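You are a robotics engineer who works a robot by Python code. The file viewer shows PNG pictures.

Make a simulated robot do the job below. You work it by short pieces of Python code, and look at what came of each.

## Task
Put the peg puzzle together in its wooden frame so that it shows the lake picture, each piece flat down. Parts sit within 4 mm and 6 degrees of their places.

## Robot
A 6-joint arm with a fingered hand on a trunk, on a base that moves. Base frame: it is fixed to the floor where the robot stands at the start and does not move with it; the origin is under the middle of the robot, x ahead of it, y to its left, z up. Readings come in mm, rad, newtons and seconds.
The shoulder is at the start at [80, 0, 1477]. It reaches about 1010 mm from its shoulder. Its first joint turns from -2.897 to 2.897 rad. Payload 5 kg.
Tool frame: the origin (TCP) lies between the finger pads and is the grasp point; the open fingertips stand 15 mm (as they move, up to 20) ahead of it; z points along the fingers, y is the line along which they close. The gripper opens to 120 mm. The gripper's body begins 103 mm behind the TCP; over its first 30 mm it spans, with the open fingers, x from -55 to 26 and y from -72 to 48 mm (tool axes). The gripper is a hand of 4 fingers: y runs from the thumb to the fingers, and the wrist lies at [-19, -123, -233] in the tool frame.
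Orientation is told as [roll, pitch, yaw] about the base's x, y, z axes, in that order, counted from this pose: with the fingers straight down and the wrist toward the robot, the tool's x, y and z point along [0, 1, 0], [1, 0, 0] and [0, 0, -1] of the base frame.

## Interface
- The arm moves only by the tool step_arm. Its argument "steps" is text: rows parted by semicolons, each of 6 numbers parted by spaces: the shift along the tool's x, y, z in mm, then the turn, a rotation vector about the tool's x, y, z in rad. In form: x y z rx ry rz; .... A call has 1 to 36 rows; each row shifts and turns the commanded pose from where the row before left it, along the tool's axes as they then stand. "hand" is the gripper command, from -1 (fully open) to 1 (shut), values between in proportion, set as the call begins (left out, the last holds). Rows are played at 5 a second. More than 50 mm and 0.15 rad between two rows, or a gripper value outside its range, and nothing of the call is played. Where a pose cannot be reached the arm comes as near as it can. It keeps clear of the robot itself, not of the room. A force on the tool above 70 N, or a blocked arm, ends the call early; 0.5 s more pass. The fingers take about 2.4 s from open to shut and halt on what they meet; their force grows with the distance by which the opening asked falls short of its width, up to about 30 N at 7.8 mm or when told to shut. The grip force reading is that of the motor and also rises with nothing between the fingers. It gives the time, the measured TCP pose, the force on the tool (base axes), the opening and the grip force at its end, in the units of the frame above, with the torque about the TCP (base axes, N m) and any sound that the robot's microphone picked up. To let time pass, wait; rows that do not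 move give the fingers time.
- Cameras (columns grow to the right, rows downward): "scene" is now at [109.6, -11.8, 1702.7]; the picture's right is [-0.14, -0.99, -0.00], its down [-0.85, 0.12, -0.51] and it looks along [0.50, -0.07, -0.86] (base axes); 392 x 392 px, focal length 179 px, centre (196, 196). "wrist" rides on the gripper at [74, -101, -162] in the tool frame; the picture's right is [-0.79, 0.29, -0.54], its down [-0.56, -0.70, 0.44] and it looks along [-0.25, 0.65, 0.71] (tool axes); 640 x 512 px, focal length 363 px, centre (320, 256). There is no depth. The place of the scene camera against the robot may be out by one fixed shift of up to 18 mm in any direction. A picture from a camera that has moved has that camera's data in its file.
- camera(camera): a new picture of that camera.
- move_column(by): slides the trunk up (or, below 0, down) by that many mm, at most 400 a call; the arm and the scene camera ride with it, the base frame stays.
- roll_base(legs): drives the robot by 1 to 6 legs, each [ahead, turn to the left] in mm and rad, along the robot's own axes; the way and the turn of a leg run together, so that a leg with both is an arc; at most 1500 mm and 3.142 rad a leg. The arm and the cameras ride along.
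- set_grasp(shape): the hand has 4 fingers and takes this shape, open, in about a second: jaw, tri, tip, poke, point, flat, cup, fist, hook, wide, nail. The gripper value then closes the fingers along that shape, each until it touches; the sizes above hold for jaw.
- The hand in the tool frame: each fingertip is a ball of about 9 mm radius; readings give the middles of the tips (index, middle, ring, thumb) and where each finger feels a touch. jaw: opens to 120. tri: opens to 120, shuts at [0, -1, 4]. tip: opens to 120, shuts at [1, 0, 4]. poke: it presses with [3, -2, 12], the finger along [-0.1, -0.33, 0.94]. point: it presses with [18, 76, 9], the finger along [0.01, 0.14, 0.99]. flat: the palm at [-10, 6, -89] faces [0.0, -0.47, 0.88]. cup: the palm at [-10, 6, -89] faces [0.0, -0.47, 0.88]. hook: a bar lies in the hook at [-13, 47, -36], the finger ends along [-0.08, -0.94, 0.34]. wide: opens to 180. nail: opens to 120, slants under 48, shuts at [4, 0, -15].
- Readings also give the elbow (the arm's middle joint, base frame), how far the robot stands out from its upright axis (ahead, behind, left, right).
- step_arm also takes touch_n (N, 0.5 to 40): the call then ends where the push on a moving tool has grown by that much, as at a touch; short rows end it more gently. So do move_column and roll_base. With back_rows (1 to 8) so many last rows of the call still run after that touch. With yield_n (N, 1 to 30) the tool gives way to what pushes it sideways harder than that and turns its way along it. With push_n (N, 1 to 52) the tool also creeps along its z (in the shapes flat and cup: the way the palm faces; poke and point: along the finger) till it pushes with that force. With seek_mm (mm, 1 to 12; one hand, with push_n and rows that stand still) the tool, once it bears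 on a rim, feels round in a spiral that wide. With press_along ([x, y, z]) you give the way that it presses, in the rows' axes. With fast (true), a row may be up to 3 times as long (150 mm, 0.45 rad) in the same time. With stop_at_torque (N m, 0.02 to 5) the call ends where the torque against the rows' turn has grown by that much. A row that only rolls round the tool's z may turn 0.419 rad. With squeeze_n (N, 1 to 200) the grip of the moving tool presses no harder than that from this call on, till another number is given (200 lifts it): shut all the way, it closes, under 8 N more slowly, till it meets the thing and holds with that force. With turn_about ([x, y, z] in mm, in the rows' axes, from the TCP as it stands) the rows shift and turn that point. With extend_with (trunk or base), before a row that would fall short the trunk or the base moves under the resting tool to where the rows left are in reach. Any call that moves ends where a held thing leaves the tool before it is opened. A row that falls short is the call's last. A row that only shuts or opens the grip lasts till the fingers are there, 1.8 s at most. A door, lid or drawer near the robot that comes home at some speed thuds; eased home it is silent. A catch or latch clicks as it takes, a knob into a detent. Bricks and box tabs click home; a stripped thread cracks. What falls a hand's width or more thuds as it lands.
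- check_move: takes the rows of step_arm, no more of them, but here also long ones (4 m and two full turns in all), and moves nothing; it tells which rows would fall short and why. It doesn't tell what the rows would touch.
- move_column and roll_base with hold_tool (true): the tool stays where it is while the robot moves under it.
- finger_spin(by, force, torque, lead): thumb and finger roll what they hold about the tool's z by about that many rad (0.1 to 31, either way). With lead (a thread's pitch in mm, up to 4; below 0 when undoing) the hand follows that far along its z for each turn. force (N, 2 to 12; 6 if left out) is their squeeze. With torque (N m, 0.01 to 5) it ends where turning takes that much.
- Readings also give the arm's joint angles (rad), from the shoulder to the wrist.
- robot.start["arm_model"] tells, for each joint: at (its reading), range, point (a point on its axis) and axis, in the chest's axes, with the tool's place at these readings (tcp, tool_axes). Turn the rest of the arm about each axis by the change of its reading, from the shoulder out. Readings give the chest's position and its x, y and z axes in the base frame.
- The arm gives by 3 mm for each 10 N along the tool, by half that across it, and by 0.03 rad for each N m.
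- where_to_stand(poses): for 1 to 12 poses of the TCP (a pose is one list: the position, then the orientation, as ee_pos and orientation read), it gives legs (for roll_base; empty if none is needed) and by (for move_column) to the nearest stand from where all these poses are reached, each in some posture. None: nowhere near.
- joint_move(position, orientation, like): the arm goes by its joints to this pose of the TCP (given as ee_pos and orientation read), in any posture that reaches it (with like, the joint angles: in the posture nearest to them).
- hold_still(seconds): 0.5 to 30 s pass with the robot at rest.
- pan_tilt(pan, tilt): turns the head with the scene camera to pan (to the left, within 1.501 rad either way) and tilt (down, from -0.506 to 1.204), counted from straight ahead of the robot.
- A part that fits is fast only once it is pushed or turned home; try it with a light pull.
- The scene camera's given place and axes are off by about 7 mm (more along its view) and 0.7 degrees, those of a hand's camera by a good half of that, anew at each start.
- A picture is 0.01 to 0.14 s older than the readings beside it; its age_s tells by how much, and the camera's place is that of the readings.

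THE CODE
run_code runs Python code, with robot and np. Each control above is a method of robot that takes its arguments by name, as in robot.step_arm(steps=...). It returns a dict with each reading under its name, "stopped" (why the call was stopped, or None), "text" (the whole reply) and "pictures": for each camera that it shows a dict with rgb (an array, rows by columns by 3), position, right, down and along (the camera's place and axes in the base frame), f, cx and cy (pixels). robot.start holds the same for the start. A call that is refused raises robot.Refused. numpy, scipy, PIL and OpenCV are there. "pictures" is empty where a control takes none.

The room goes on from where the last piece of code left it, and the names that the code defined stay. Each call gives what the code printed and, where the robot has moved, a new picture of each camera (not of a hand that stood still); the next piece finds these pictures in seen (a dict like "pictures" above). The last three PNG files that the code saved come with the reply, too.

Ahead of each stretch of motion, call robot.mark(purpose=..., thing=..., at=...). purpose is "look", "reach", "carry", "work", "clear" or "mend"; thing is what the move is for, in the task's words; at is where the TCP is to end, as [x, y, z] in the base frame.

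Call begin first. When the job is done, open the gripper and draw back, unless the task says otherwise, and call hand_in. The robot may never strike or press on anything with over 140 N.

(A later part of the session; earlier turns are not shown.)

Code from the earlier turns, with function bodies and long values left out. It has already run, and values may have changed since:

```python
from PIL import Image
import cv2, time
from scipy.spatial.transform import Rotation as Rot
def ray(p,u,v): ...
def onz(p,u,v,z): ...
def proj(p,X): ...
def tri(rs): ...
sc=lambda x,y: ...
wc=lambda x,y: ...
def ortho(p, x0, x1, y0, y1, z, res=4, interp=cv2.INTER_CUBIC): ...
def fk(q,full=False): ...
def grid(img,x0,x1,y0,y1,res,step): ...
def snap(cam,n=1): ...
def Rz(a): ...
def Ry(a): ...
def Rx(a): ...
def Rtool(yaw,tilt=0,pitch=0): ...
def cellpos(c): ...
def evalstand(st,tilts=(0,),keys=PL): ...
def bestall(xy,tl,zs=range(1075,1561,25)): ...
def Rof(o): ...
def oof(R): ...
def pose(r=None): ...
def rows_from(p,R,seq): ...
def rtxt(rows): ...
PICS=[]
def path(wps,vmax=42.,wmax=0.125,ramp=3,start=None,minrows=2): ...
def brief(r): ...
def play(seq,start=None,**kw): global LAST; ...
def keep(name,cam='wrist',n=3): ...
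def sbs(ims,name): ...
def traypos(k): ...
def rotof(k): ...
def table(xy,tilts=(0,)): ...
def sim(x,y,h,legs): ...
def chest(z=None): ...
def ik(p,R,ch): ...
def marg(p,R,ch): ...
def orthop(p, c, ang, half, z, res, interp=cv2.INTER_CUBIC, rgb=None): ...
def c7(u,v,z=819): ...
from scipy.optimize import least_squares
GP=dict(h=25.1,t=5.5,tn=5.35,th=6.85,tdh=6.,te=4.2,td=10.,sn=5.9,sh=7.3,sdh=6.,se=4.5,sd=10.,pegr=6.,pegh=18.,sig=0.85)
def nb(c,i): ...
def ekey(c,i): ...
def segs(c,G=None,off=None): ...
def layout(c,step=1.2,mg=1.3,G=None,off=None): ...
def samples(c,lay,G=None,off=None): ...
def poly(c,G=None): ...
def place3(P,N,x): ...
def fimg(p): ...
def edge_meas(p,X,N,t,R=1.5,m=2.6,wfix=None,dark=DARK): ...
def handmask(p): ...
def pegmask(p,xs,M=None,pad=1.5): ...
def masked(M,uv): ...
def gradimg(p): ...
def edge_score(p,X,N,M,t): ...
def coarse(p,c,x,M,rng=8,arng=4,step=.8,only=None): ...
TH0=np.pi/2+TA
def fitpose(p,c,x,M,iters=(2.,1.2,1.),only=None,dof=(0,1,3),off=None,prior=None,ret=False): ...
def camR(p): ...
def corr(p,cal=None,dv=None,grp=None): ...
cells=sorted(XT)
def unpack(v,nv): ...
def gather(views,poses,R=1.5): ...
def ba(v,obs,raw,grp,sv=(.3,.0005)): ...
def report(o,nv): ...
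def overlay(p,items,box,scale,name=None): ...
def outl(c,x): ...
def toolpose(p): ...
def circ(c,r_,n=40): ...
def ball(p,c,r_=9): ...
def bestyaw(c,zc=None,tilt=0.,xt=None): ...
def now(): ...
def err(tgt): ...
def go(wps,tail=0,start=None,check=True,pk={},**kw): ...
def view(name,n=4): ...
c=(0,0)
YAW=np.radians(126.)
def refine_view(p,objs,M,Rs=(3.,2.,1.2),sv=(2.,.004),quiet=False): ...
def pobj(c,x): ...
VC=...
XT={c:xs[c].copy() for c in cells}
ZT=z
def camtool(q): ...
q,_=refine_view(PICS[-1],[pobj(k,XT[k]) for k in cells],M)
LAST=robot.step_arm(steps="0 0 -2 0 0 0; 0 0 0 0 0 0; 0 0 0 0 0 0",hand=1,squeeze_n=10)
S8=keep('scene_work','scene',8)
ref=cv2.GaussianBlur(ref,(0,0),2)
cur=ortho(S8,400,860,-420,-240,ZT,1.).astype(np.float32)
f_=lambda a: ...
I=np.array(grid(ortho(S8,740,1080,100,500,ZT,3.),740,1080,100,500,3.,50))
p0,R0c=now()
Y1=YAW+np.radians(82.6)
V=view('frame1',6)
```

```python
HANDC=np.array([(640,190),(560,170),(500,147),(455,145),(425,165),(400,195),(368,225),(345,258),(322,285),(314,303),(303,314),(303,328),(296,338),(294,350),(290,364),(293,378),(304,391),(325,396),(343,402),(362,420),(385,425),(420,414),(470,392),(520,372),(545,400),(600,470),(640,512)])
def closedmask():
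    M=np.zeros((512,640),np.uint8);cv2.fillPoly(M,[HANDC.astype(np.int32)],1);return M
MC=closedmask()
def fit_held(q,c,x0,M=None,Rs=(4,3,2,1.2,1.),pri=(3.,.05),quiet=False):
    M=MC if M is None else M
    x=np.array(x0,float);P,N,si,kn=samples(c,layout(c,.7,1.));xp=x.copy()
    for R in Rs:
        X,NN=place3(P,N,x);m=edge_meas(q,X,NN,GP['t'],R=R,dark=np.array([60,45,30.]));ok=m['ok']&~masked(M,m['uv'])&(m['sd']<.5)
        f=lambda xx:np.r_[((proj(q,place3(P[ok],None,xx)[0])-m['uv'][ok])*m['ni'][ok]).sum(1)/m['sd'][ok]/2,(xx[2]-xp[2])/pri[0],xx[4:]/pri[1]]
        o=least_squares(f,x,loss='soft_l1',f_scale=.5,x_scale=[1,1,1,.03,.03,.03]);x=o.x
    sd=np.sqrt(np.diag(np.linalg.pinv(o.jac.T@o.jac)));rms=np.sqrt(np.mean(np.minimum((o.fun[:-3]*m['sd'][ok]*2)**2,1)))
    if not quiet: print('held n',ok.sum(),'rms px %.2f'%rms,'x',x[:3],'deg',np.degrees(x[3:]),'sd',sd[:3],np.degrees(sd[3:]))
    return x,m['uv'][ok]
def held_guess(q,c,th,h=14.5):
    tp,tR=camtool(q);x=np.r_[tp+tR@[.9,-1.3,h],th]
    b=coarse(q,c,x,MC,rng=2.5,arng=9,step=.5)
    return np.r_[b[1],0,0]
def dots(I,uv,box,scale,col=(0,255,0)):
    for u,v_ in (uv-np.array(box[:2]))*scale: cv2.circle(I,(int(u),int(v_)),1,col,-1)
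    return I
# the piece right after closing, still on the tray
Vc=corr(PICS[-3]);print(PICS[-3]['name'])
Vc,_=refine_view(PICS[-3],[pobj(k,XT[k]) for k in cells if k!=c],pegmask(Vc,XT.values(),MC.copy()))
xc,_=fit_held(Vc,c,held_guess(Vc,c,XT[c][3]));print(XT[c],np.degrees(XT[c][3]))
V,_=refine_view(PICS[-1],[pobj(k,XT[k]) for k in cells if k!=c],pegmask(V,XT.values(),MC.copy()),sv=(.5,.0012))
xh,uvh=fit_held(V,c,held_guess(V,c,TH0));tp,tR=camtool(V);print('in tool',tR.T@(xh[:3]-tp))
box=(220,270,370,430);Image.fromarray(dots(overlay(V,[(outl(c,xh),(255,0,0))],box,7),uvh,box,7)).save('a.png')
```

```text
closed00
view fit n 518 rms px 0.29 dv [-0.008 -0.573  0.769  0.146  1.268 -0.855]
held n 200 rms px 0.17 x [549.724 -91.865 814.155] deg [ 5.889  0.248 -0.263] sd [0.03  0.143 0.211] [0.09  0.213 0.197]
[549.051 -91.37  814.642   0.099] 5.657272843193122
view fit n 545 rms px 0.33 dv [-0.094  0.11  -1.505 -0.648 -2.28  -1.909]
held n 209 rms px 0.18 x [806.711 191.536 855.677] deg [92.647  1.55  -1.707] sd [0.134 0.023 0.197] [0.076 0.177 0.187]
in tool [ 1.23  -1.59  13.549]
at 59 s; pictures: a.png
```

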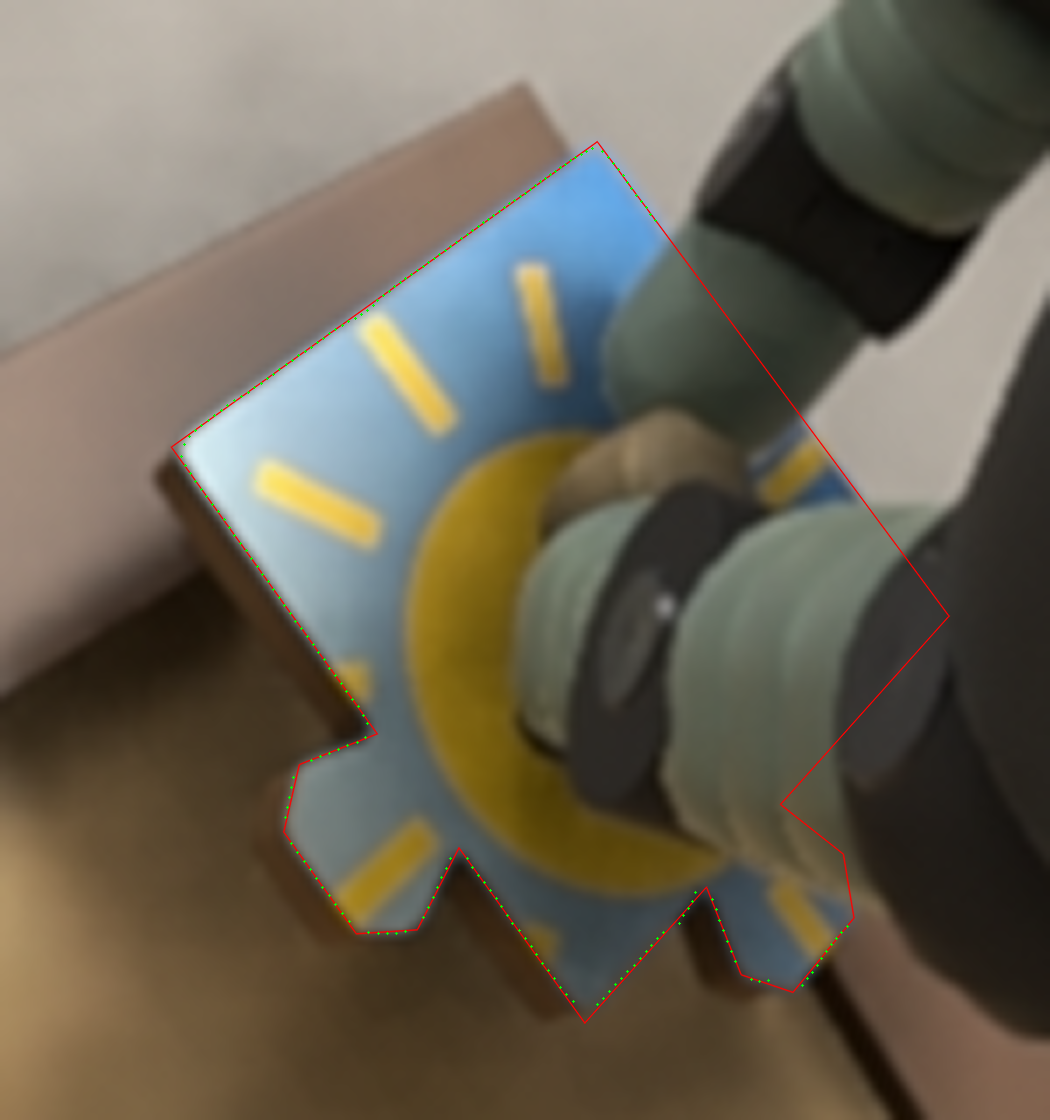

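```python
FR=dict(x=780.,y=176.,z=ZT,th=TH0,W=261.,H=209.,rw=25.,t=4.)   # x,y: inner top-left corner; th: direction of picture right
def frame_pts(F,step=2.):
    W,H,rw=F['W'],F['H'],F['rw'];P=[];N=[];K=[]
    for k,(a,b,n) in enumerate([((0,0),(W,0),(0,-1)),((0,0),(0,-H),(1,0)),((0,-H),(W,-H),(0,1)),((W,0),(W,-H),(-1,0)),
        ((-rw,rw),(W+rw,rw),(0,1)),((-rw,rw),(-rw,-H-rw),(-1,0)),((-rw,-H-rw),(W+rw,-H-rw),(0,-1)),((W+rw,rw),(W+rw,-H-rw),(1,0))]):
        f=np.linspace(.015,.985,(130 if k%2==0 else 105))[:,None];P.append(np.array(a)*(1-f)+np.array(b)*f);N.append(np.tile(n,(len(f),1)));K.append(np.full(len(f),k))
    P,N,K=map(np.concatenate,(P,N,K));X,NN=place3(P,N.astype(float),[F['x'],F['y'],F['z'],F['th']])
    return X,NN,K
def frame_out(F):
    W,H,rw=F['W'],F['H'],F['rw'];x=[F['x'],F['y'],F['z'],F['th']];o=[]
    for r_ in(0,rw):
        C=np.array([(-r_,r_),(W+r_,r_),(W+r_,-H-r_),(-r_,-H-r_),(-r_,r_)]);o.append(place3(C[:4],None,x)[0])
    return o
def piecemask(q,c,x,M,pad=3):
    Q=outl(c,x);m=np.zeros_like(M)
    for dz in(0,2,4,6): cv2.fillPoly(m,[np.round(proj(q,Q-[0,0,dz])-.5).astype(np.int32)],1)
    return M|cv2.dilate(m,np.ones((2*pad+1,2*pad+1),np.uint8))
def frame_obs(q,F,M,R):
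    X,N,K=frame_pts(F);vis=((X-q['position'])@q['along']>60)
    idx=np.where(vis)[0];idx=idx[~masked(M,proj(q,X[idx]))]
    m=edge_meas(q,X[idx],N[idx],np.where(K[idx]<4,F['t'],10.),R=R,dark=np.array([35,22,12.]));ok=m['ok']&(m['sd']<.6)
    return idx[ok],m['uv'][ok],m['ni'][ok],m['sd'][ok],K[idx][ok]
def fit_frame(views,F,keys,Rs=(5,3,2,1.2)):
    F=dict(F)
    for R in Rs:
        O=[frame_obs(q,F,M,R) for q,M in views]
        def f(v):
            X=frame_pts({**F,**dict(zip(keys,v))})[0]
            return np.concatenate([((proj(q,X[i])-uv)*ni).sum(1)/sd for (q,M),(i,uv,ni,sd,K) in zip(views,O)])
        o=least_squares(f,[F[k] for k in keys],loss='soft_l1',x_scale=[.01 if k=='th' else 1 for k in keys]);F.update(zip(keys,o.x))
    j=0
    for (i,uv,ni,sd,K) in O:
        r_=o.fun[j:j+len(i)]*sd;j+=len(i);print('  edges',{int(k):(int((K==k).sum()),round(float(np.median(r_[K==k])),2)) for k in np.unique(K)})
    print({k:round(float(v_),3) for k,v_ in F.items()},'deg',np.degrees(F['th']))
    return F,O
M1=piecemask(V,c,xh,MC);VF1=V
FR,O=fit_frame([(V,M1)],FR,['x','y','th','rw'])
def cellx(c,F=None,pitch=None):
    F=F or FR;px=pitch or PITCH
    return np.r_[place3(np.array([[MARG+(c[1]+.5)*px,-MARG-(c[0]+.5)*px]]),None,[F['x'],F['y'],F['z'],F['th']])[0][0],F['th']]
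PITCH=52.;MARG=.3
def retarget(q,xh,goal,level=1.):
    """tool pose that brings the held piece from xh to goal (x,y,z,theta), levelling it"""
    tp,tR=camtool(q);Rp=Rot.from_rotvec([xh[4],xh[5],0]).as_matrix()@Rz(xh[3])
    Rg=Rot.from_rotvec([xh[4]*(1-level),xh[5]*(1-level),0]).as_matrix()@Rz(goal[3]);D=Rg@Rp.T
    return goal[:3]+D@(tp-xh[:3]),D@tR
g=cellx(c);g[2]=ZT+18;tgt=retarget(V,xh,g);print(g,tgt[0],oof(tgt[1]))
go([tgt],start=camtool(V),tail=1,pk=dict(vmax=14))
V=view('frame2',6)
xh2,uvh=fit_held(V,c,held_guess(V,c,TH0));tp,tR=camtool(V);print('in tool',tR.T@(xh2[:3]-tp))
M2=piecemask(V,c,xh2,MC);FR2,O=fit_frame([(V,M2)],FR,['x','y','th','rw'])
box=(0,220,460,512);Image.fromarray(dots(overlay(V,[(outl(c,xh2),(255,0,0))],box,3.5),O[0][1],box,3.5)).save('a.png')
```

```text
edges {0: (37, -0.41), 1: (57, 0.46), 4: (30, -0.13), 5: (68, 0.01)}
{'x': 779.962, 'y': 177.391, 'z': 814.642, 'th': 1.534, 'W': 261.0, 'H': 209.0, 'rw': 25.767, 't': 4.0} deg 87.89289873354497
[807.211 202.707 832.642   1.534] [805.679 203.465 846.232] [ 0.006 -0.036 -2.731]
t 60.0 pos [804.1, 201.4, 845.0] ori [0.008, -0.033, -2.726] F [-0.7, -0.2, -0.2] open 6.6 grip 9.7 stopped None q [0.864, 0.641, 0.0, 1.276, 0.649, -1.682, -1.157] chestz 1304.0
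rows 6 err [-0.449 -3.103  0.076 -0.579 -5.307  3.024] lean [0.0004, 0.0119]
held n 214 rms px 0.16 x [806.743 199.585 832.726] deg [87.995  0.1    0.11 ] sd [0.108 0.023 0.149] [0.073 0.179 0.151]
in tool [ 1.207 -1.498 13.552]
  edges {0: (31, -0.03), 1: (56, 0.1), 4: (42, -0.02), 5: (68, -0.1)}
{'x': 778.35, 'y': 175.422, 'z': 814.642, 'th': 1.533, 'W': 261.0, 'H': 209.0, 'rw': 25.849, 't': 4.0} deg 87.83548670523366
at 60 s; pictures: scene, wrist, a.png
```

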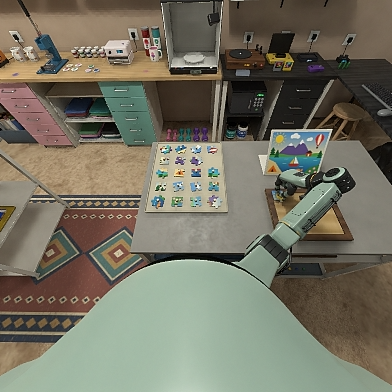

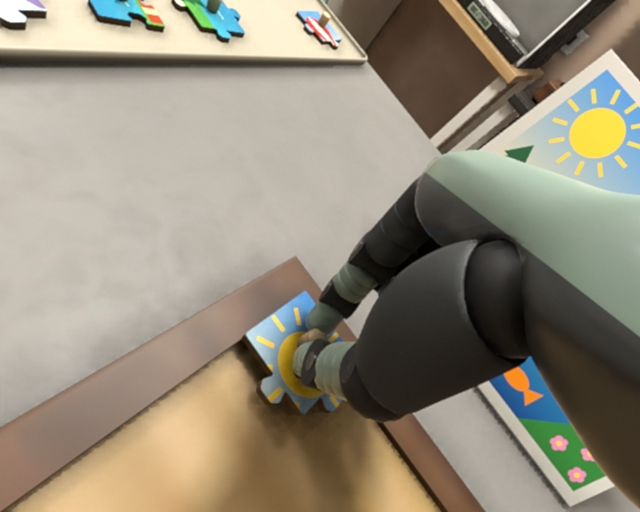

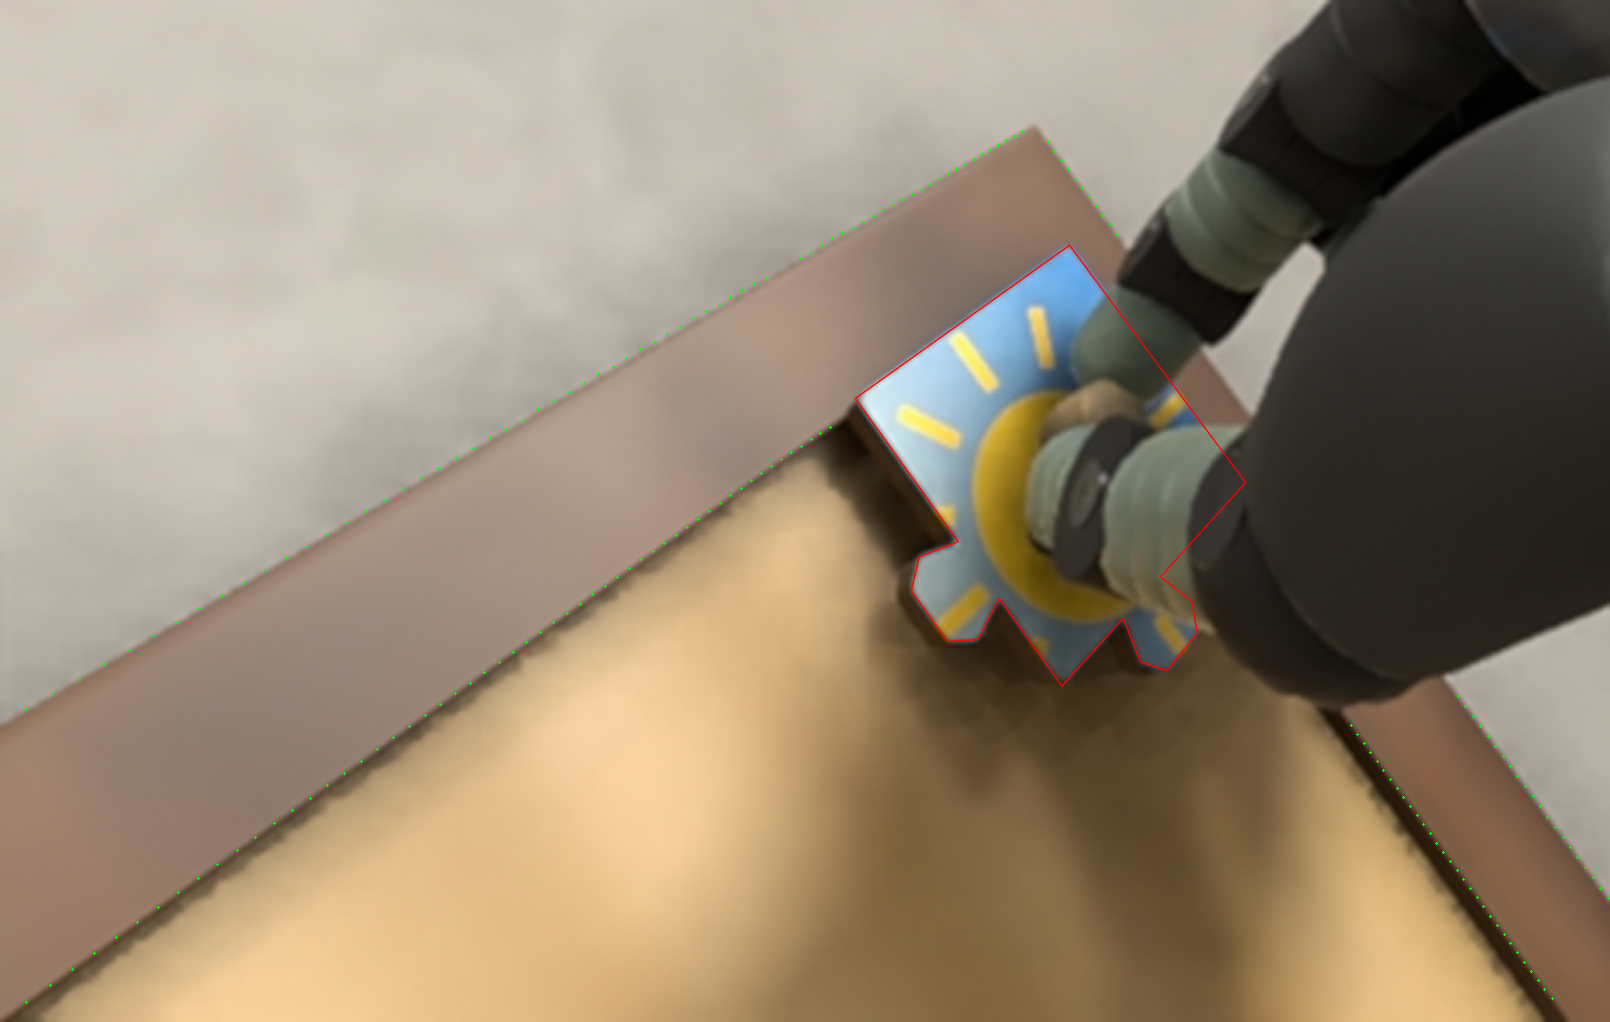

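```python
import importlib
print(importlib.util.find_spec('matplotlib'))
def profiles(q,X,N,S):
    uv=proj(q,X[:,None]+N[:,None]*S[None,:,None]).astype(np.float32)-.5
    return cv2.remap(fimg(q),uv[...,0],uv[...,1],cv2.INTER_CUBIC)
S_=np.arange(-3,10,.1);out=[]
Vg=q
for q_,Mh in((VC[4],handmask(VC[4])),(VC[5],handmask(VC[5])),(Vc,MC),(Vg,handmask(Vg))):
    M=pegmask(q_,XT.values(),Mh.copy())
    for k in cells:
        if k==(0,0) and q_ is Vc: continue
        P,N,si,kn=samples(k,layout(k,.7,4.));X,NN=place3(P,N,XT[k])
        if ((X-q_['position'])@q_['along']).min()<50: continue
        tn=((q_['position']-X)*NN).sum(1)/(q_['position'][2]-X[:,2]);ok=~kn&~masked(M,proj(q_,X))&~masked(M,proj(q_,X+NN*8))
        kk=np.linalg.norm(proj(q_,X+NN)-proj(q_,X),axis=1)
        for i in range(4):
            s_=ok&(si==i)&(tn>.15)&(kk>1.)
            if s_.sum()>15:
                pr=profiles(q_,X[s_],NN[s_],S_).mean(0).mean(1);j=pr.argmin();a=pr[:j];b=pr[j:];bg=pr[min(j+35,len(pr)-1)]
                e0=np.interp(-(pr[5]+pr[j])/2,-np.minimum.accumulate(a),S_[:j]);e1=np.interp((bg+pr[j])/2,np.maximum.accumulate(b),S_[j:])
                out.append((tn[s_].mean(),e0,e1,pr[j],kk[s_].mean()))
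out=np.array(sorted(out));print(out);g_=out[out[:,0]>.4];print(np.polyfit(g_[:,0],g_[:,2]-g_[:,1],1))
X,N,K=frame_pts(FR2)
for k in(0,1):
    s_=(K==k)&((X-V['position'])@V['along']>60);s_[s_]=~masked(M2,proj(V,X[s_]))&~masked(M2,proj(V,X[s_]+N[s_]*8))
    print(k,(((V['position']-X)*N).sum(1)/(V['position'][2]-X[:,2]))[s_].mean(),profiles(V,X[s_],N[s_],np.arange(-3,8,.5)).mean(0).mean(1).round())
```

```text
None
[[  0.156  -0.029   1.06  138.272   1.766]
 [  0.209  -0.143   1.755  52.515   1.474]
 [  0.248   0.005   1.441  97.205   1.486]
 [  0.257   0.081   1.413  37.816   1.882]
 [  0.269   0.04    2.462  91.735   1.579]
 [  0.281  -0.232   1.738  99.181   1.033]
 [  0.287   0.062   1.562  73.528   1.605]
 [  0.29    0.018   1.524  71.628   1.615]
 [  0.294   0.119   1.527  28.642   2.062]
 [  0.294  -0.002   2.468  38.74    1.869]
 [  0.35    0.173   1.768  46.534   1.938]
 [  0.367  -0.234   1.811 106.313   1.062]
 [  0.406   0.095   2.062  40.481   2.12 ]
 [  0.411   0.074   2.087  39.891   2.137]
 [  0.423   0.029   2.138  69.307   1.25 ]
 [  0.467   0.025   2.211  61.007   1.679]
 [  0.528   0.092   2.509  69.344   1.51 ]
 [  0.553   0.018   2.732  62.117   1.739]
 [  0.615   0.06    2.991  66.813   1.573]
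 [  0.623   0.068   3.043  66.037   1.577]
 [  0.66    0.1     2.942  35.231   1.054]
 [  0.684   0.298   3.418  27.429   1.153]]
[4.037 0.36 ]
0 0.7940615004079662 [ 96.  96.  97.  98.  95.  83.  63.  42.  29.  27.  27.  25.  24.  34.  57.  81.  96. 105. 114. 125. 136. 143.]
1 0.027747028172093343 [137. 137. 136. 136. 138. 134. 103.  79.  92. 102. 121. 139. 148. 152. 155. 158. 160. 163. 164. 166. 168. 169.]
at 60 s; pictures: none, as the robot has not moved
```

```python
GP['t']=4.7;FR=dict(FR2);FR['t']=4.8;VF2=V
g=cellx(c)+np.r_[Rz(FR['th'])@[1.2,-4.5,0],0]
seq=[]
for h in [13,10,8]+list(range(7,-7,-1)):
    gg=g.copy();gg[2]=ZT+h;seq.append(retarget(V,xh2,gg))
play(seq,start=camtool(V),touch_n=2.5);print(LAST['text'])
V=view('frame3',6)
xh,uvh=fit_held(V,c,held_guess(V,c,TH0));tp,tR=camtool(V);print('in tool',tR.T@(xh[:3]-tp),'aim',g)
FR['z']=xh[2];M3=piecemask(V,c,xh,MC);FR3,O=fit_frame([(V,M3)],FR,['x','y','th','rw'],Rs=(7,5,3,2,1.2))
box=(150,220,460,480);Image.fromarray(dots(overlay(V,[(outl(c,xh),(255,0,0))],box,5),O[0][1],box,5)).save('a.png')
```

```text
t 61.2 pos [808.5, 204.0, 841.3] ori [0.007, -0.03, -2.738] F [0.2, 0.8, 0.5] open 6.6 grip 9.7 stopped stopped in row 3: the force on the tool changed by as much as was asked; the commanded pose now lies on the row's line, as far along as the tool got q [0.873, 0.635, 0.0, 1.274, 0.649, -1.676, -1.161] chestz 1303.9
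time: 61.2
ee_pos: [808.5, 204.0, 841.3]
orientation: [0.007, -0.03, -2.738]
ft_force: [0.2, 0.8, 0.5]
moment: [0.02, 0.02, -0.01]
opening: 6.6
grip_force: 9.7
shape: tip
fingertips: [[1.9, 10.6, 4.9], [-10.8, -2.9, -69.9], [-33.4, -4.9, -78.6], [1.8, -13.7, 4.1]]
touch: [[1.7, 5.2, 4.3], -, -, [1.1, -6.2, 3.0]]
joint angles: [0.873, 0.635, 0.0, 1.274, 0.649, -1.676, -1.161]
elbow: [1124.2, 0.8, 997.3]
joints allow a turn about the tool's z of: [3.316, -0.873]
trunk travel left (down, up): [-582.0, 258.0]
robot x, y, heading: [1372.3, -217.3, 3.117]
stands out: [638.0, 296.0, 338.0, 540.0]
chest position: [1374.0, -200.5, 1303.9]
chest axes: [[-0.9995, 0.0315, 0.0004], [-0.0315, -0.9994, 0.0117], [0.0008, 0.0117, 0.9999]]
head pan, tilt: [0.0, 1.0]
stopped in row 3: the force on the tool changed by as much as was asked; the commanded pose now lies on the row's line, as far along as the tool got
held n 212 rms px 0.14 x [809.901 203.277 829.223] deg [87.716  0.346  3.963] sd [0.106 0.023 0.149] [0.071 0.18  0.16 ]
in tool [ 1.113 -1.018 13.097] aim [810.167 201.739 814.642   1.533]
Traceback (most recent call last):
  File "code43", line 10, in <module>
    FR['z']=xh[2];M3=piecemask(V,c,xh,MC);FR3,O=fit_frame([(V,M3)],FR,['x','y','th','rw'],Rs=(7,5,3,2,1.2))
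                                                ~~~~~~~~~^^^^^^^^^^^^^^^^^^^^^^^^^^^^^^^^^^^^^^^^^^^^^^^^^^
  File "code41", line 27, in fit_frame
    O=[frame_obs(q,F,M,R) for q,M in views]
       ~~~~~~~~~^^^^^^^^^
  File "code41", line 22, in frame_obs
    m=edge_meas(q,X[idx],N[idx],np.where(K[idx]<4,F['t'],10.),R=R,dark=np.array([35,22,12.]));ok=m['ok']&(m['sd']<.6)
  File "code28", line 56, in edge_meas
    I=I+cv2.remap(fimg(p),q[...,0].astype(np.float32),q[...,1].astype(np.float32),cv2.INTER_CUBIC,borderMode=cv2.BORDER_REPLICATE)/3
        ~~~~~~~~~^^^^^^^^^^^^^^^^^^^^^^^^^^^^^^^^^^^^^^^^^^^^^^^^^^^^^^^^^^^^^^^^^^^^^^^^^^^^^^^^^^^^^^^^^^^^^^^^^^^^^^^^^^^^^^^^^
cv2.error: OpenCV(4.12.0) /io/opencv/modules/imgproc/src/imgwarp.cpp:1703: error: (-215:Assertion failed) !_map1.empty() in function 'remap'
at 61 s; pictures: scene, wrist
```

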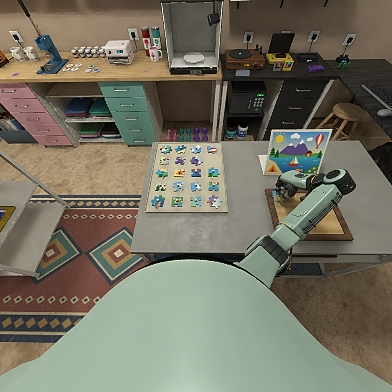

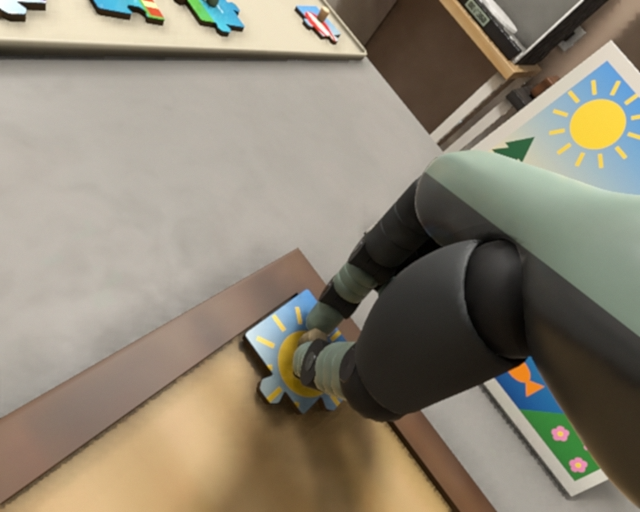

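```python
zr=outl(c,xh)[:,2].max()-GP['t'];print('rim z',zr)
def rescale(F,q,z):
    F=dict(F);k=(q['position'][2]-z)/(q['position'][2]-F['z']);F['x'],F['y']=(q['position'][:2]+k*(np.array([F['x'],F['y']])-q['position'][:2]));F['z']=z;F['rw']*=k;F['t']*=k;return F
VF3=V;FR=rescale(FR2,VF2,zr)
FR3,O=fit_frame([(V,M3)],FR,['x','y','th','rw'],Rs=(3,2,1.2))
raws={p['name']:p for p in PICS}
Fj,_=fit_frame([(corr(raws['frame1']),M1),(VF2,M2),(VF3,M3)],FR,['x','y','z','th','rw'],Rs=(3,2,1.2))
box=(150,220,460,480);Image.fromarray(dots(overlay(V,[(outl(c,xh),(255,0,0))],box,5),O[0][1],box,5)).save('a.png')
```

```text
rim z 826.4019619938582
  edges {0: (31, -0.03), 1: (51, 0.08), 4: (42, -0.02), 5: (65, -0.08)}
{'x': 788.102, 'y': 176.25, 'z': 826.402, 'th': 1.533, 'W': 261.0, 'H': 209.0, 'rw': 24.181, 't': 3.753} deg 87.81999836509215
  edges {0: (36, -0.47), 1: (9, -1.43), 4: (29, -0.04), 5: (4, 1.13)}
  edges {0: (30, 0.12), 1: (1, -1.1), 4: (41, -0.14), 5: (5, -0.98)}
  edges {0: (32, -0.08), 1: (53, 0.16), 4: (43, 0.11), 5: (68, -0.05)}
{'x': 782.061, 'y': 176.237, 'z': 819.212, 'th': 1.533, 'W': 261.0, 'H': 209.0, 'rw': 25.239, 't': 3.753} deg 87.80891550110074
at 61 s; pictures: a.png
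```

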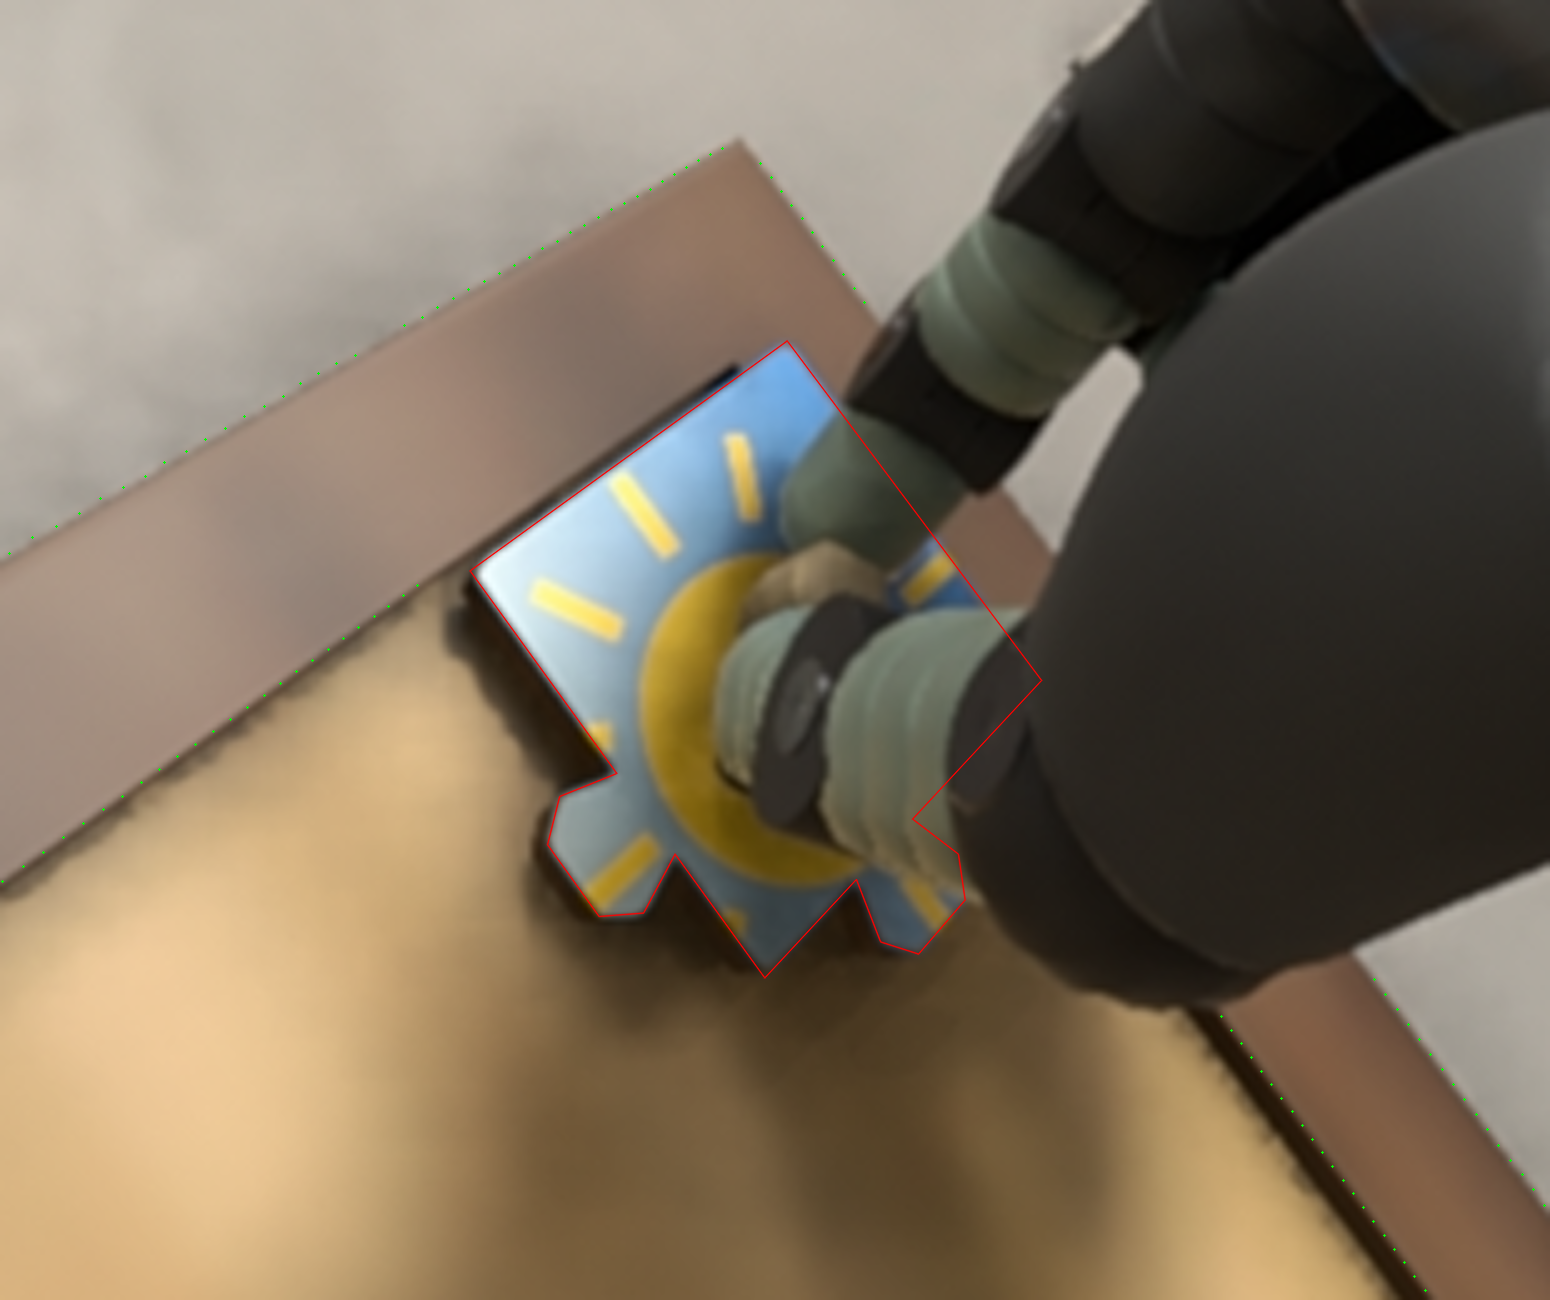

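```python
def Rpiece(x): return Rot.from_rotvec([x[4],x[5],0]).as_matrix()@Rz(x[3])
def intool(q,x):
    tp,tR=camtool(q);return tR.T@(x[:3]-tp),tR.T@Rpiece(x)
def toolfor(it,goal):
    R=Rz(goal[3])@it[1].T;return np.array(goal[:3])-R@it[0],R
FR=dict(FR3);FR['t']=4.5
IT=intool(VF2,xh2)
g=cellx(c)+np.r_[Rz(FR['th'])@[.3,-1.3,0],0]
seq=[]
for f,h in [(.3,4),(.9,4.3),(1,3.5),(1,2.5),(1,1.5),(1,.5),(1,-.5),(1,-1.5),(1,-2.5),(1,-3.5)]:
    gg=g.copy();gg[:2]=xh[:2]+f*(g[:2]-xh[:2]);gg[2]=FR['z']+h;seq.append(toolfor(IT,gg))
robot.mark(purpose="carry",thing="sun piece",at=[round(float(x)) for x in seq[5][0]])
play(seq,start=camtool(V),touch_n=3);print(LAST['touch'])
V=view('frame4',6)
xh,uvh=fit_held(V,c,held_guess(V,c,TH0));print('in tool',intool(V,xh)[0],'aim',g)
M4=piecemask(V,c,xh,MC);FR4,O=fit_frame([(V,M4)],FR,['x','y','th','rw'],Rs=(4,3,2,1.2))
def rel(x,F): return np.r_[Rz(F['th']).T@(x[:3]-[F['x'],F['y'],F['z']]),np.degrees((x[3]-F['th']+np.pi)%(2*np.pi)-np.pi)]
print(rel(xh,FR4))
box=(200,240,420,450);Image.fromarray(V['rgb'][240:450,200:420]).resize((1540,1470),Image.BICUBIC).save('a.png')
```

```text
t 64.0 pos [813.7, 201.5, 837.6] ori [0.009, -0.034, -2.726] F [0.8, 1.4, 0.9] open 6.5 grip 9.7 stopped stopped in row 10: the force on the tool changed by as much as was asked; the commanded pose now lies on the row's line, as far along as the tool got q [0.878, 0.621, 0.0, 1.285, 0.653, -1.682, -1.173] chestz 1304.0
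[[2.3, 5.5, 4.8], None, None, [0.1, -7.1, 3.8]]
held n 210 rms px 0.15 x [815.766 201.476 824.221] deg [89.074  0.177  0.896] sd [0.121 0.033 0.169] [0.082 0.184 0.169]
in tool [ 0.592 -1.37  13.593] aim [816.694 201.781 826.402   1.533]
  edges {0: (32, -0.03), 1: (50, 0.06), 4: (42, -0.03), 5: (70, -0.11)}
{'x': 788.132, 'y': 175.868, 'z': 826.402, 'th': 1.532, 'W': 261.0, 'H': 209.0, 'rw': 24.176, 't': 4.5} deg 87.78304847794621
[ 26.658 -26.622  -2.181   1.291]
at 64 s; pictures: scene, wrist, a.png
```

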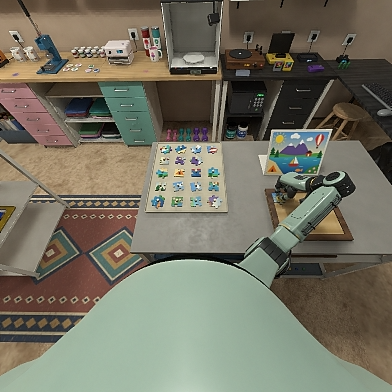

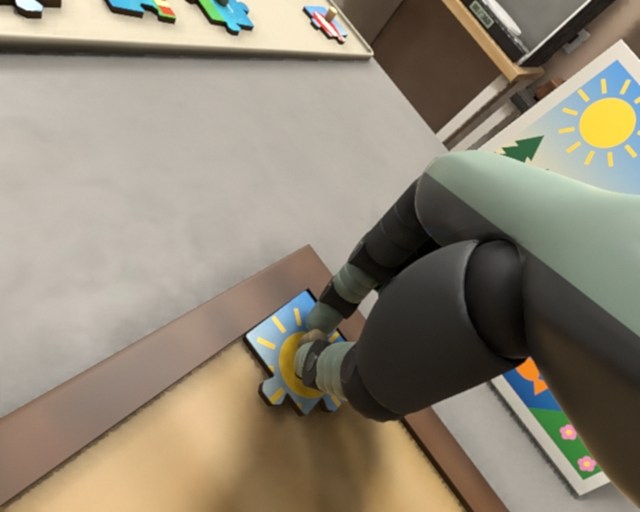

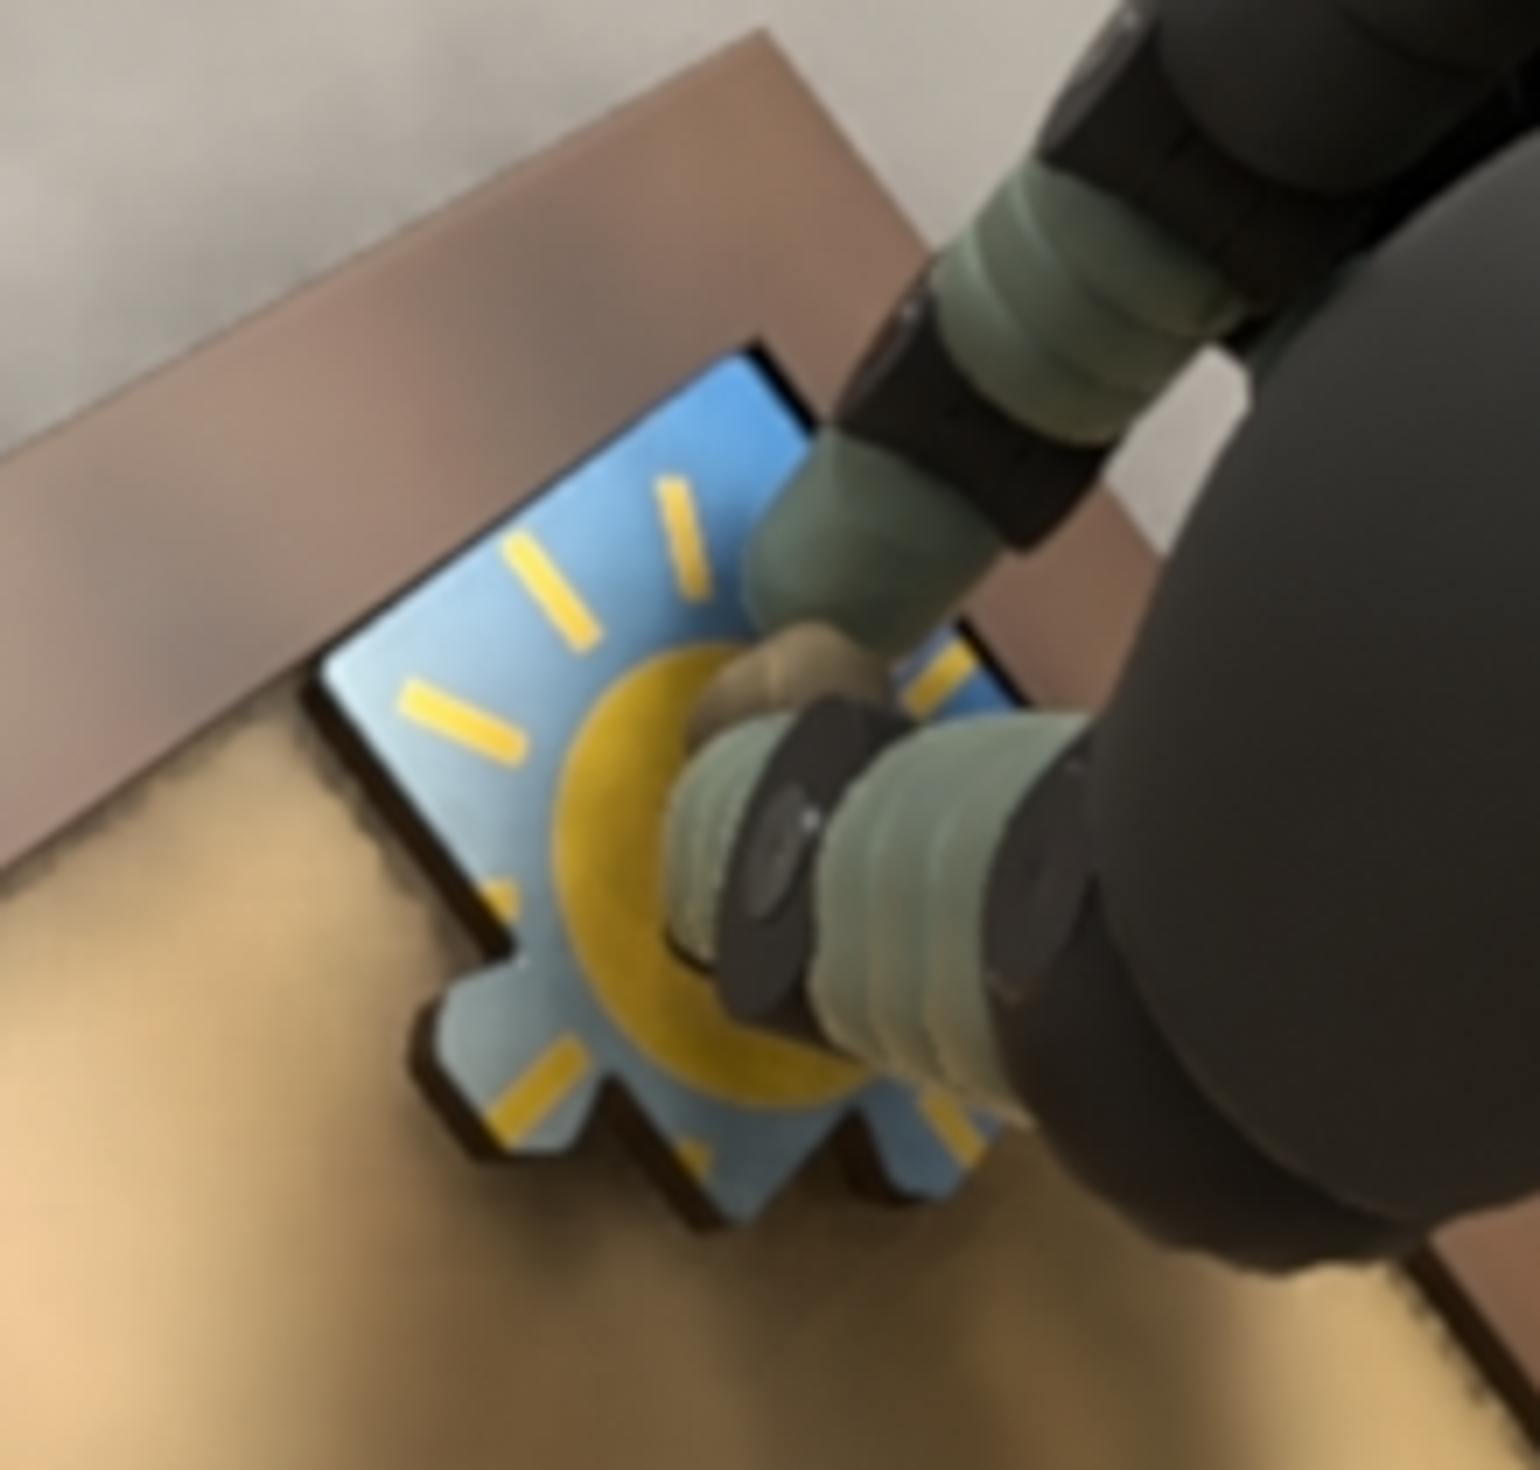

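```python
FR=rescale(FR4,V,824.);FR['t']=4.6;print(FR,rel(xh,FR))
g=cellx(c);g[2]=823.9
t1=retarget(V,xh,g,level=0.);st=camtool(V)
seq=path([t1],start=st,vmax=1.5,minrows=3)
play(seq+[t1],start=st);print(LAST.get('mean force'))
V=view('frame5',6)
xh,uvh=fit_held(V,c,held_guess(V,c,TH0));print('in tool',intool(V,xh)[0],'aim',g)
M5=piecemask(V,c,xh,MC);FR5,O=fit_frame([(V,M5)],FR,['x','y','th','rw'],Rs=(4,3,2,1.2));print(rel(xh,FR5))
Image.fromarray(V['rgb'][240:450,200:420]).resize((1540,1470),Image.BICUBIC).save('a.png')
```

```text
{'x': np.float64(785.995463974876), 'y': np.float64(175.86234952262154), 'z': 824.0, 'th': np.float64(1.5321032233779581), 'W': 261.0, 'H': 209.0, 'rw': np.float64(24.517736459671795), 't': 4.6} [ 26.746 -28.757   0.221   1.291]
t 65.3 pos [811.0, 201.1, 838.0] ori [0.011, -0.034, -2.75] F [1.4, 1.4, 1.8] open 5.4 grip 9.7 stopped None q [0.876, 0.618, 0.0, 1.293, 0.649, -1.674, -1.15] chestz 1304.0
None
held n 212 rms px 0.15 x [814.135 200.675 823.425] deg [87.814  0.252  0.402] sd [0.11  0.027 0.158] [0.077 0.18  0.201]
in tool [ 0.727 -1.704 13.953] aim [813.293 201.125 823.9     1.532]
  edges {0: (33, -0.05), 1: (49, 0.11), 4: (44, -0.04), 5: (69, -0.05)}
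{'x': 786.111, 'y': 175.509, 'z': 824.0, 'th': 1.533, 'W': 261.0, 'H': 209.0, 'rw': 24.411, 't': 4.6} deg 87.85096157801502
[ 26.199 -27.061  -0.575  -0.037]
at 65 s; pictures: scene, wrist, a.png
```

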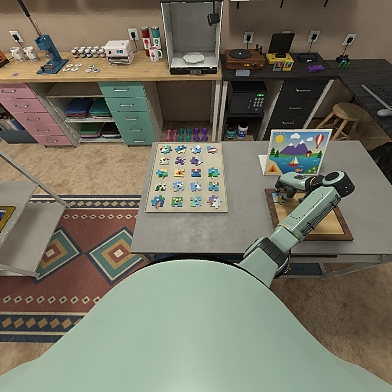

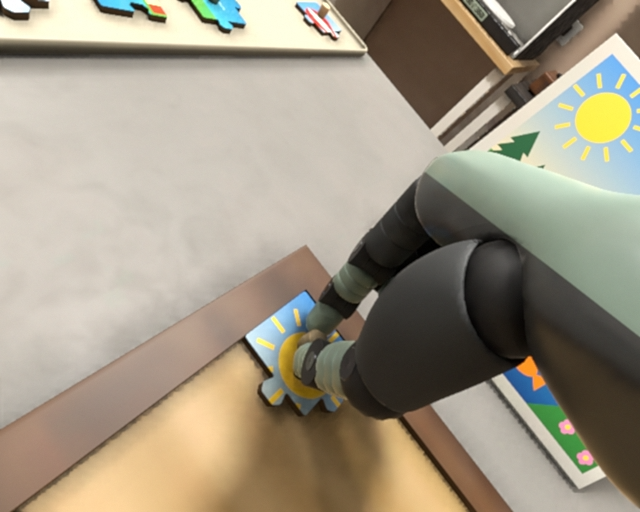

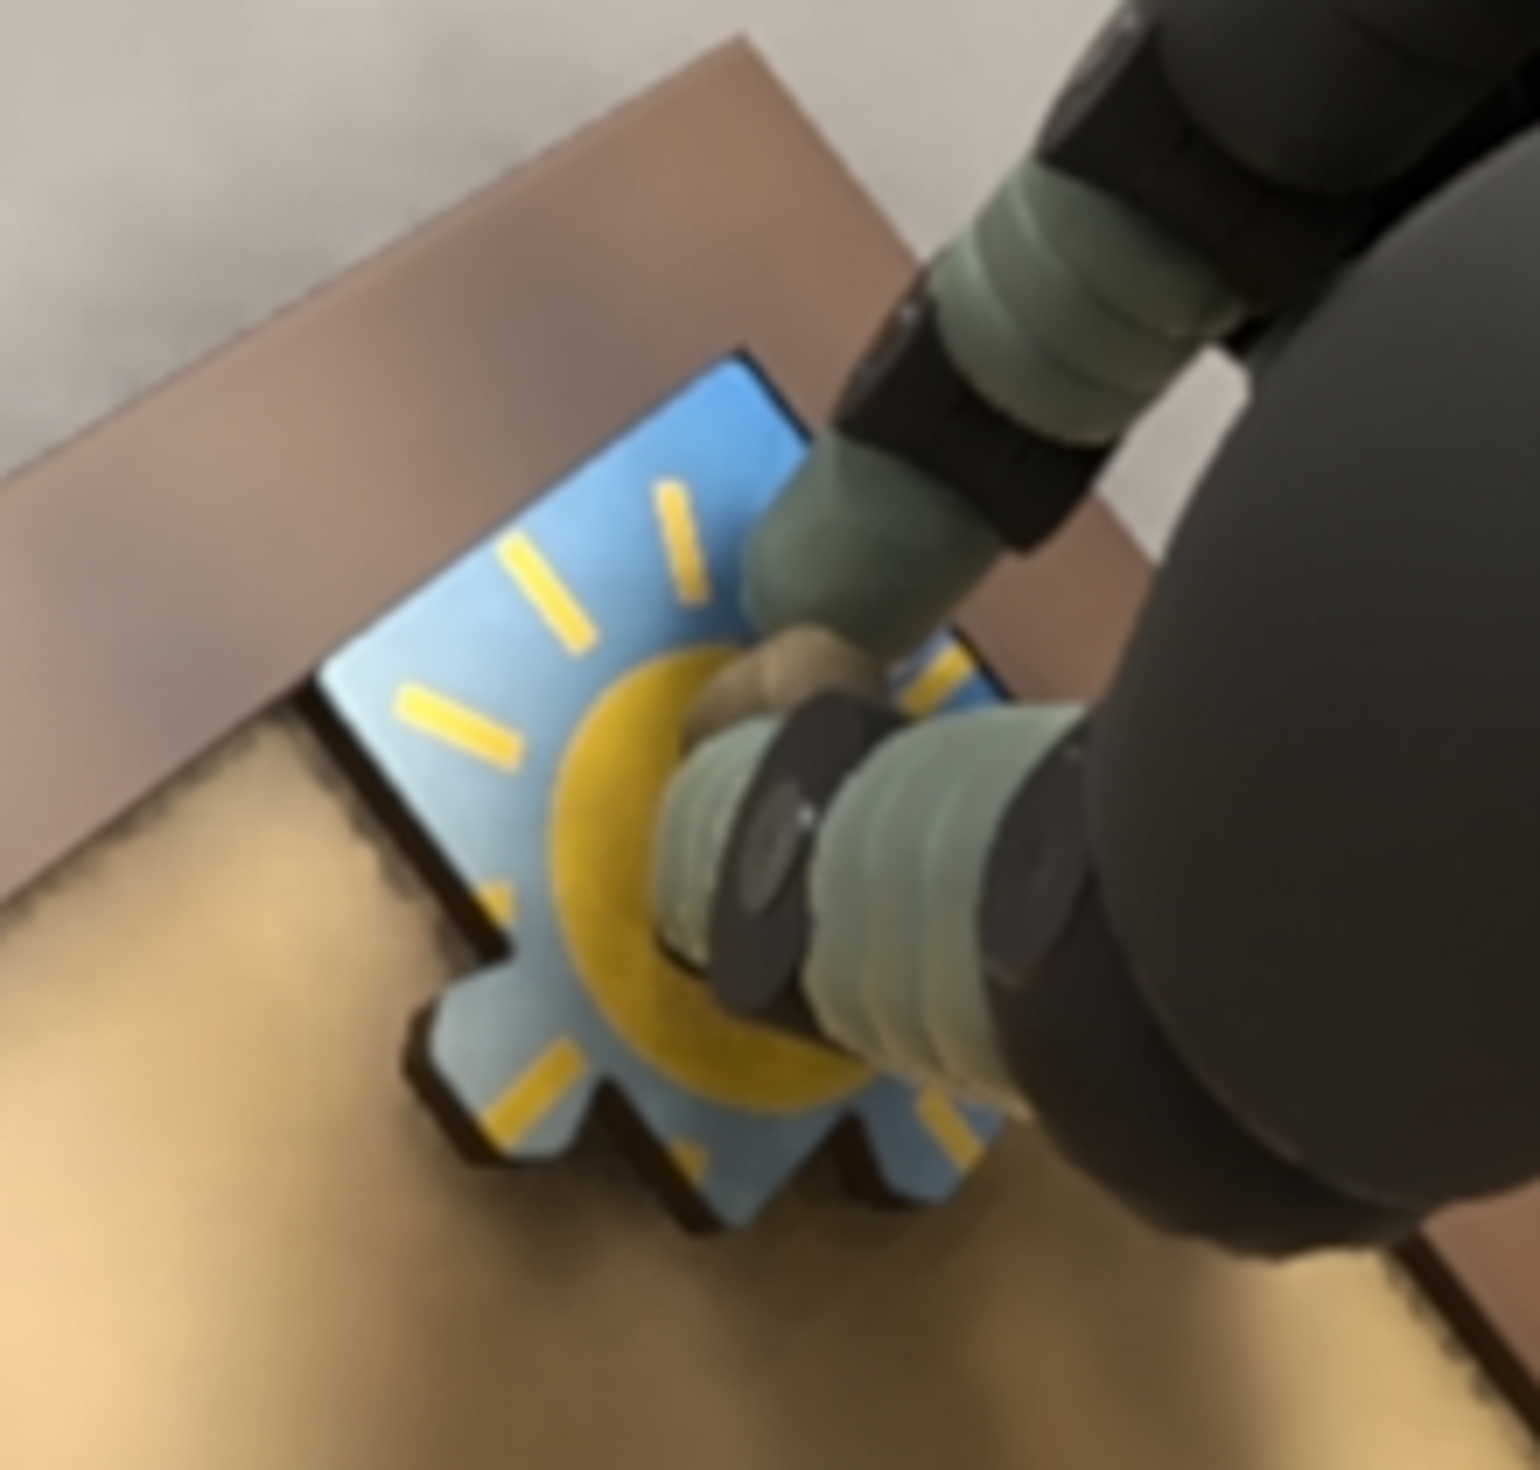

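```python
robot.mark(purpose="clear",thing="sun piece",at=[813,201,870])
LAST=robot.step_arm(steps="0 0 0 0 0 0",hand=0.62);brief(LAST);print(LAST['fingertips'])
V=view('rel00',6)
x=fitpose(V,c,np.r_[xh[:3],xh[3]],pegmask(V,[xh],handmask(V)|MC),dof=(0,1,2,3));print(x,np.degrees(x[3]))
FR=rescale(FR5,V,825.4);FR6,O=fit_frame([(V,piecemask(V,c,xh,handmask(V)|MC))],FR,['x','y','th','rw'],Rs=(3,2,1.2));print(rel(x,FR6))
Image.fromarray(V['rgb'][240:450,200:420]).resize((1100,1050),Image.BICUBIC).save('a.png')
```

```text
t 67.0 pos [811.0, 201.5, 836.9] ori [0.011, -0.034, -2.75] F [-0.4, -0.3, 0.7] open 21.8 grip 0.1 stopped None q [0.874, 0.616, 0.0, 1.293, 0.649, -1.672, -1.15] chestz 1304.0
[[0.8, 21.4, 5.3], [-11.4, -4.0, -55.5], [-32.1, -8.0, -66.4], [0.9, -21.4, 3.2]]
[814.496 201.131 822.117   1.531] 87.7430991453366
  edges {0: (27, -0.06), 1: (48, 0.13), 4: (38, -0.05), 5: (68, -0.09)}
{'x': 788.906, 'y': 175.967, 'z': 825.4, 'th': 1.532, 'W': 261.0, 'H': 209.0, 'rw': 24.02, 't': 4.562} deg 87.80140895842602
[ 26.127 -24.606  -3.283  -0.058]
at 67 s; pictures: scene, wrist, a.png
```

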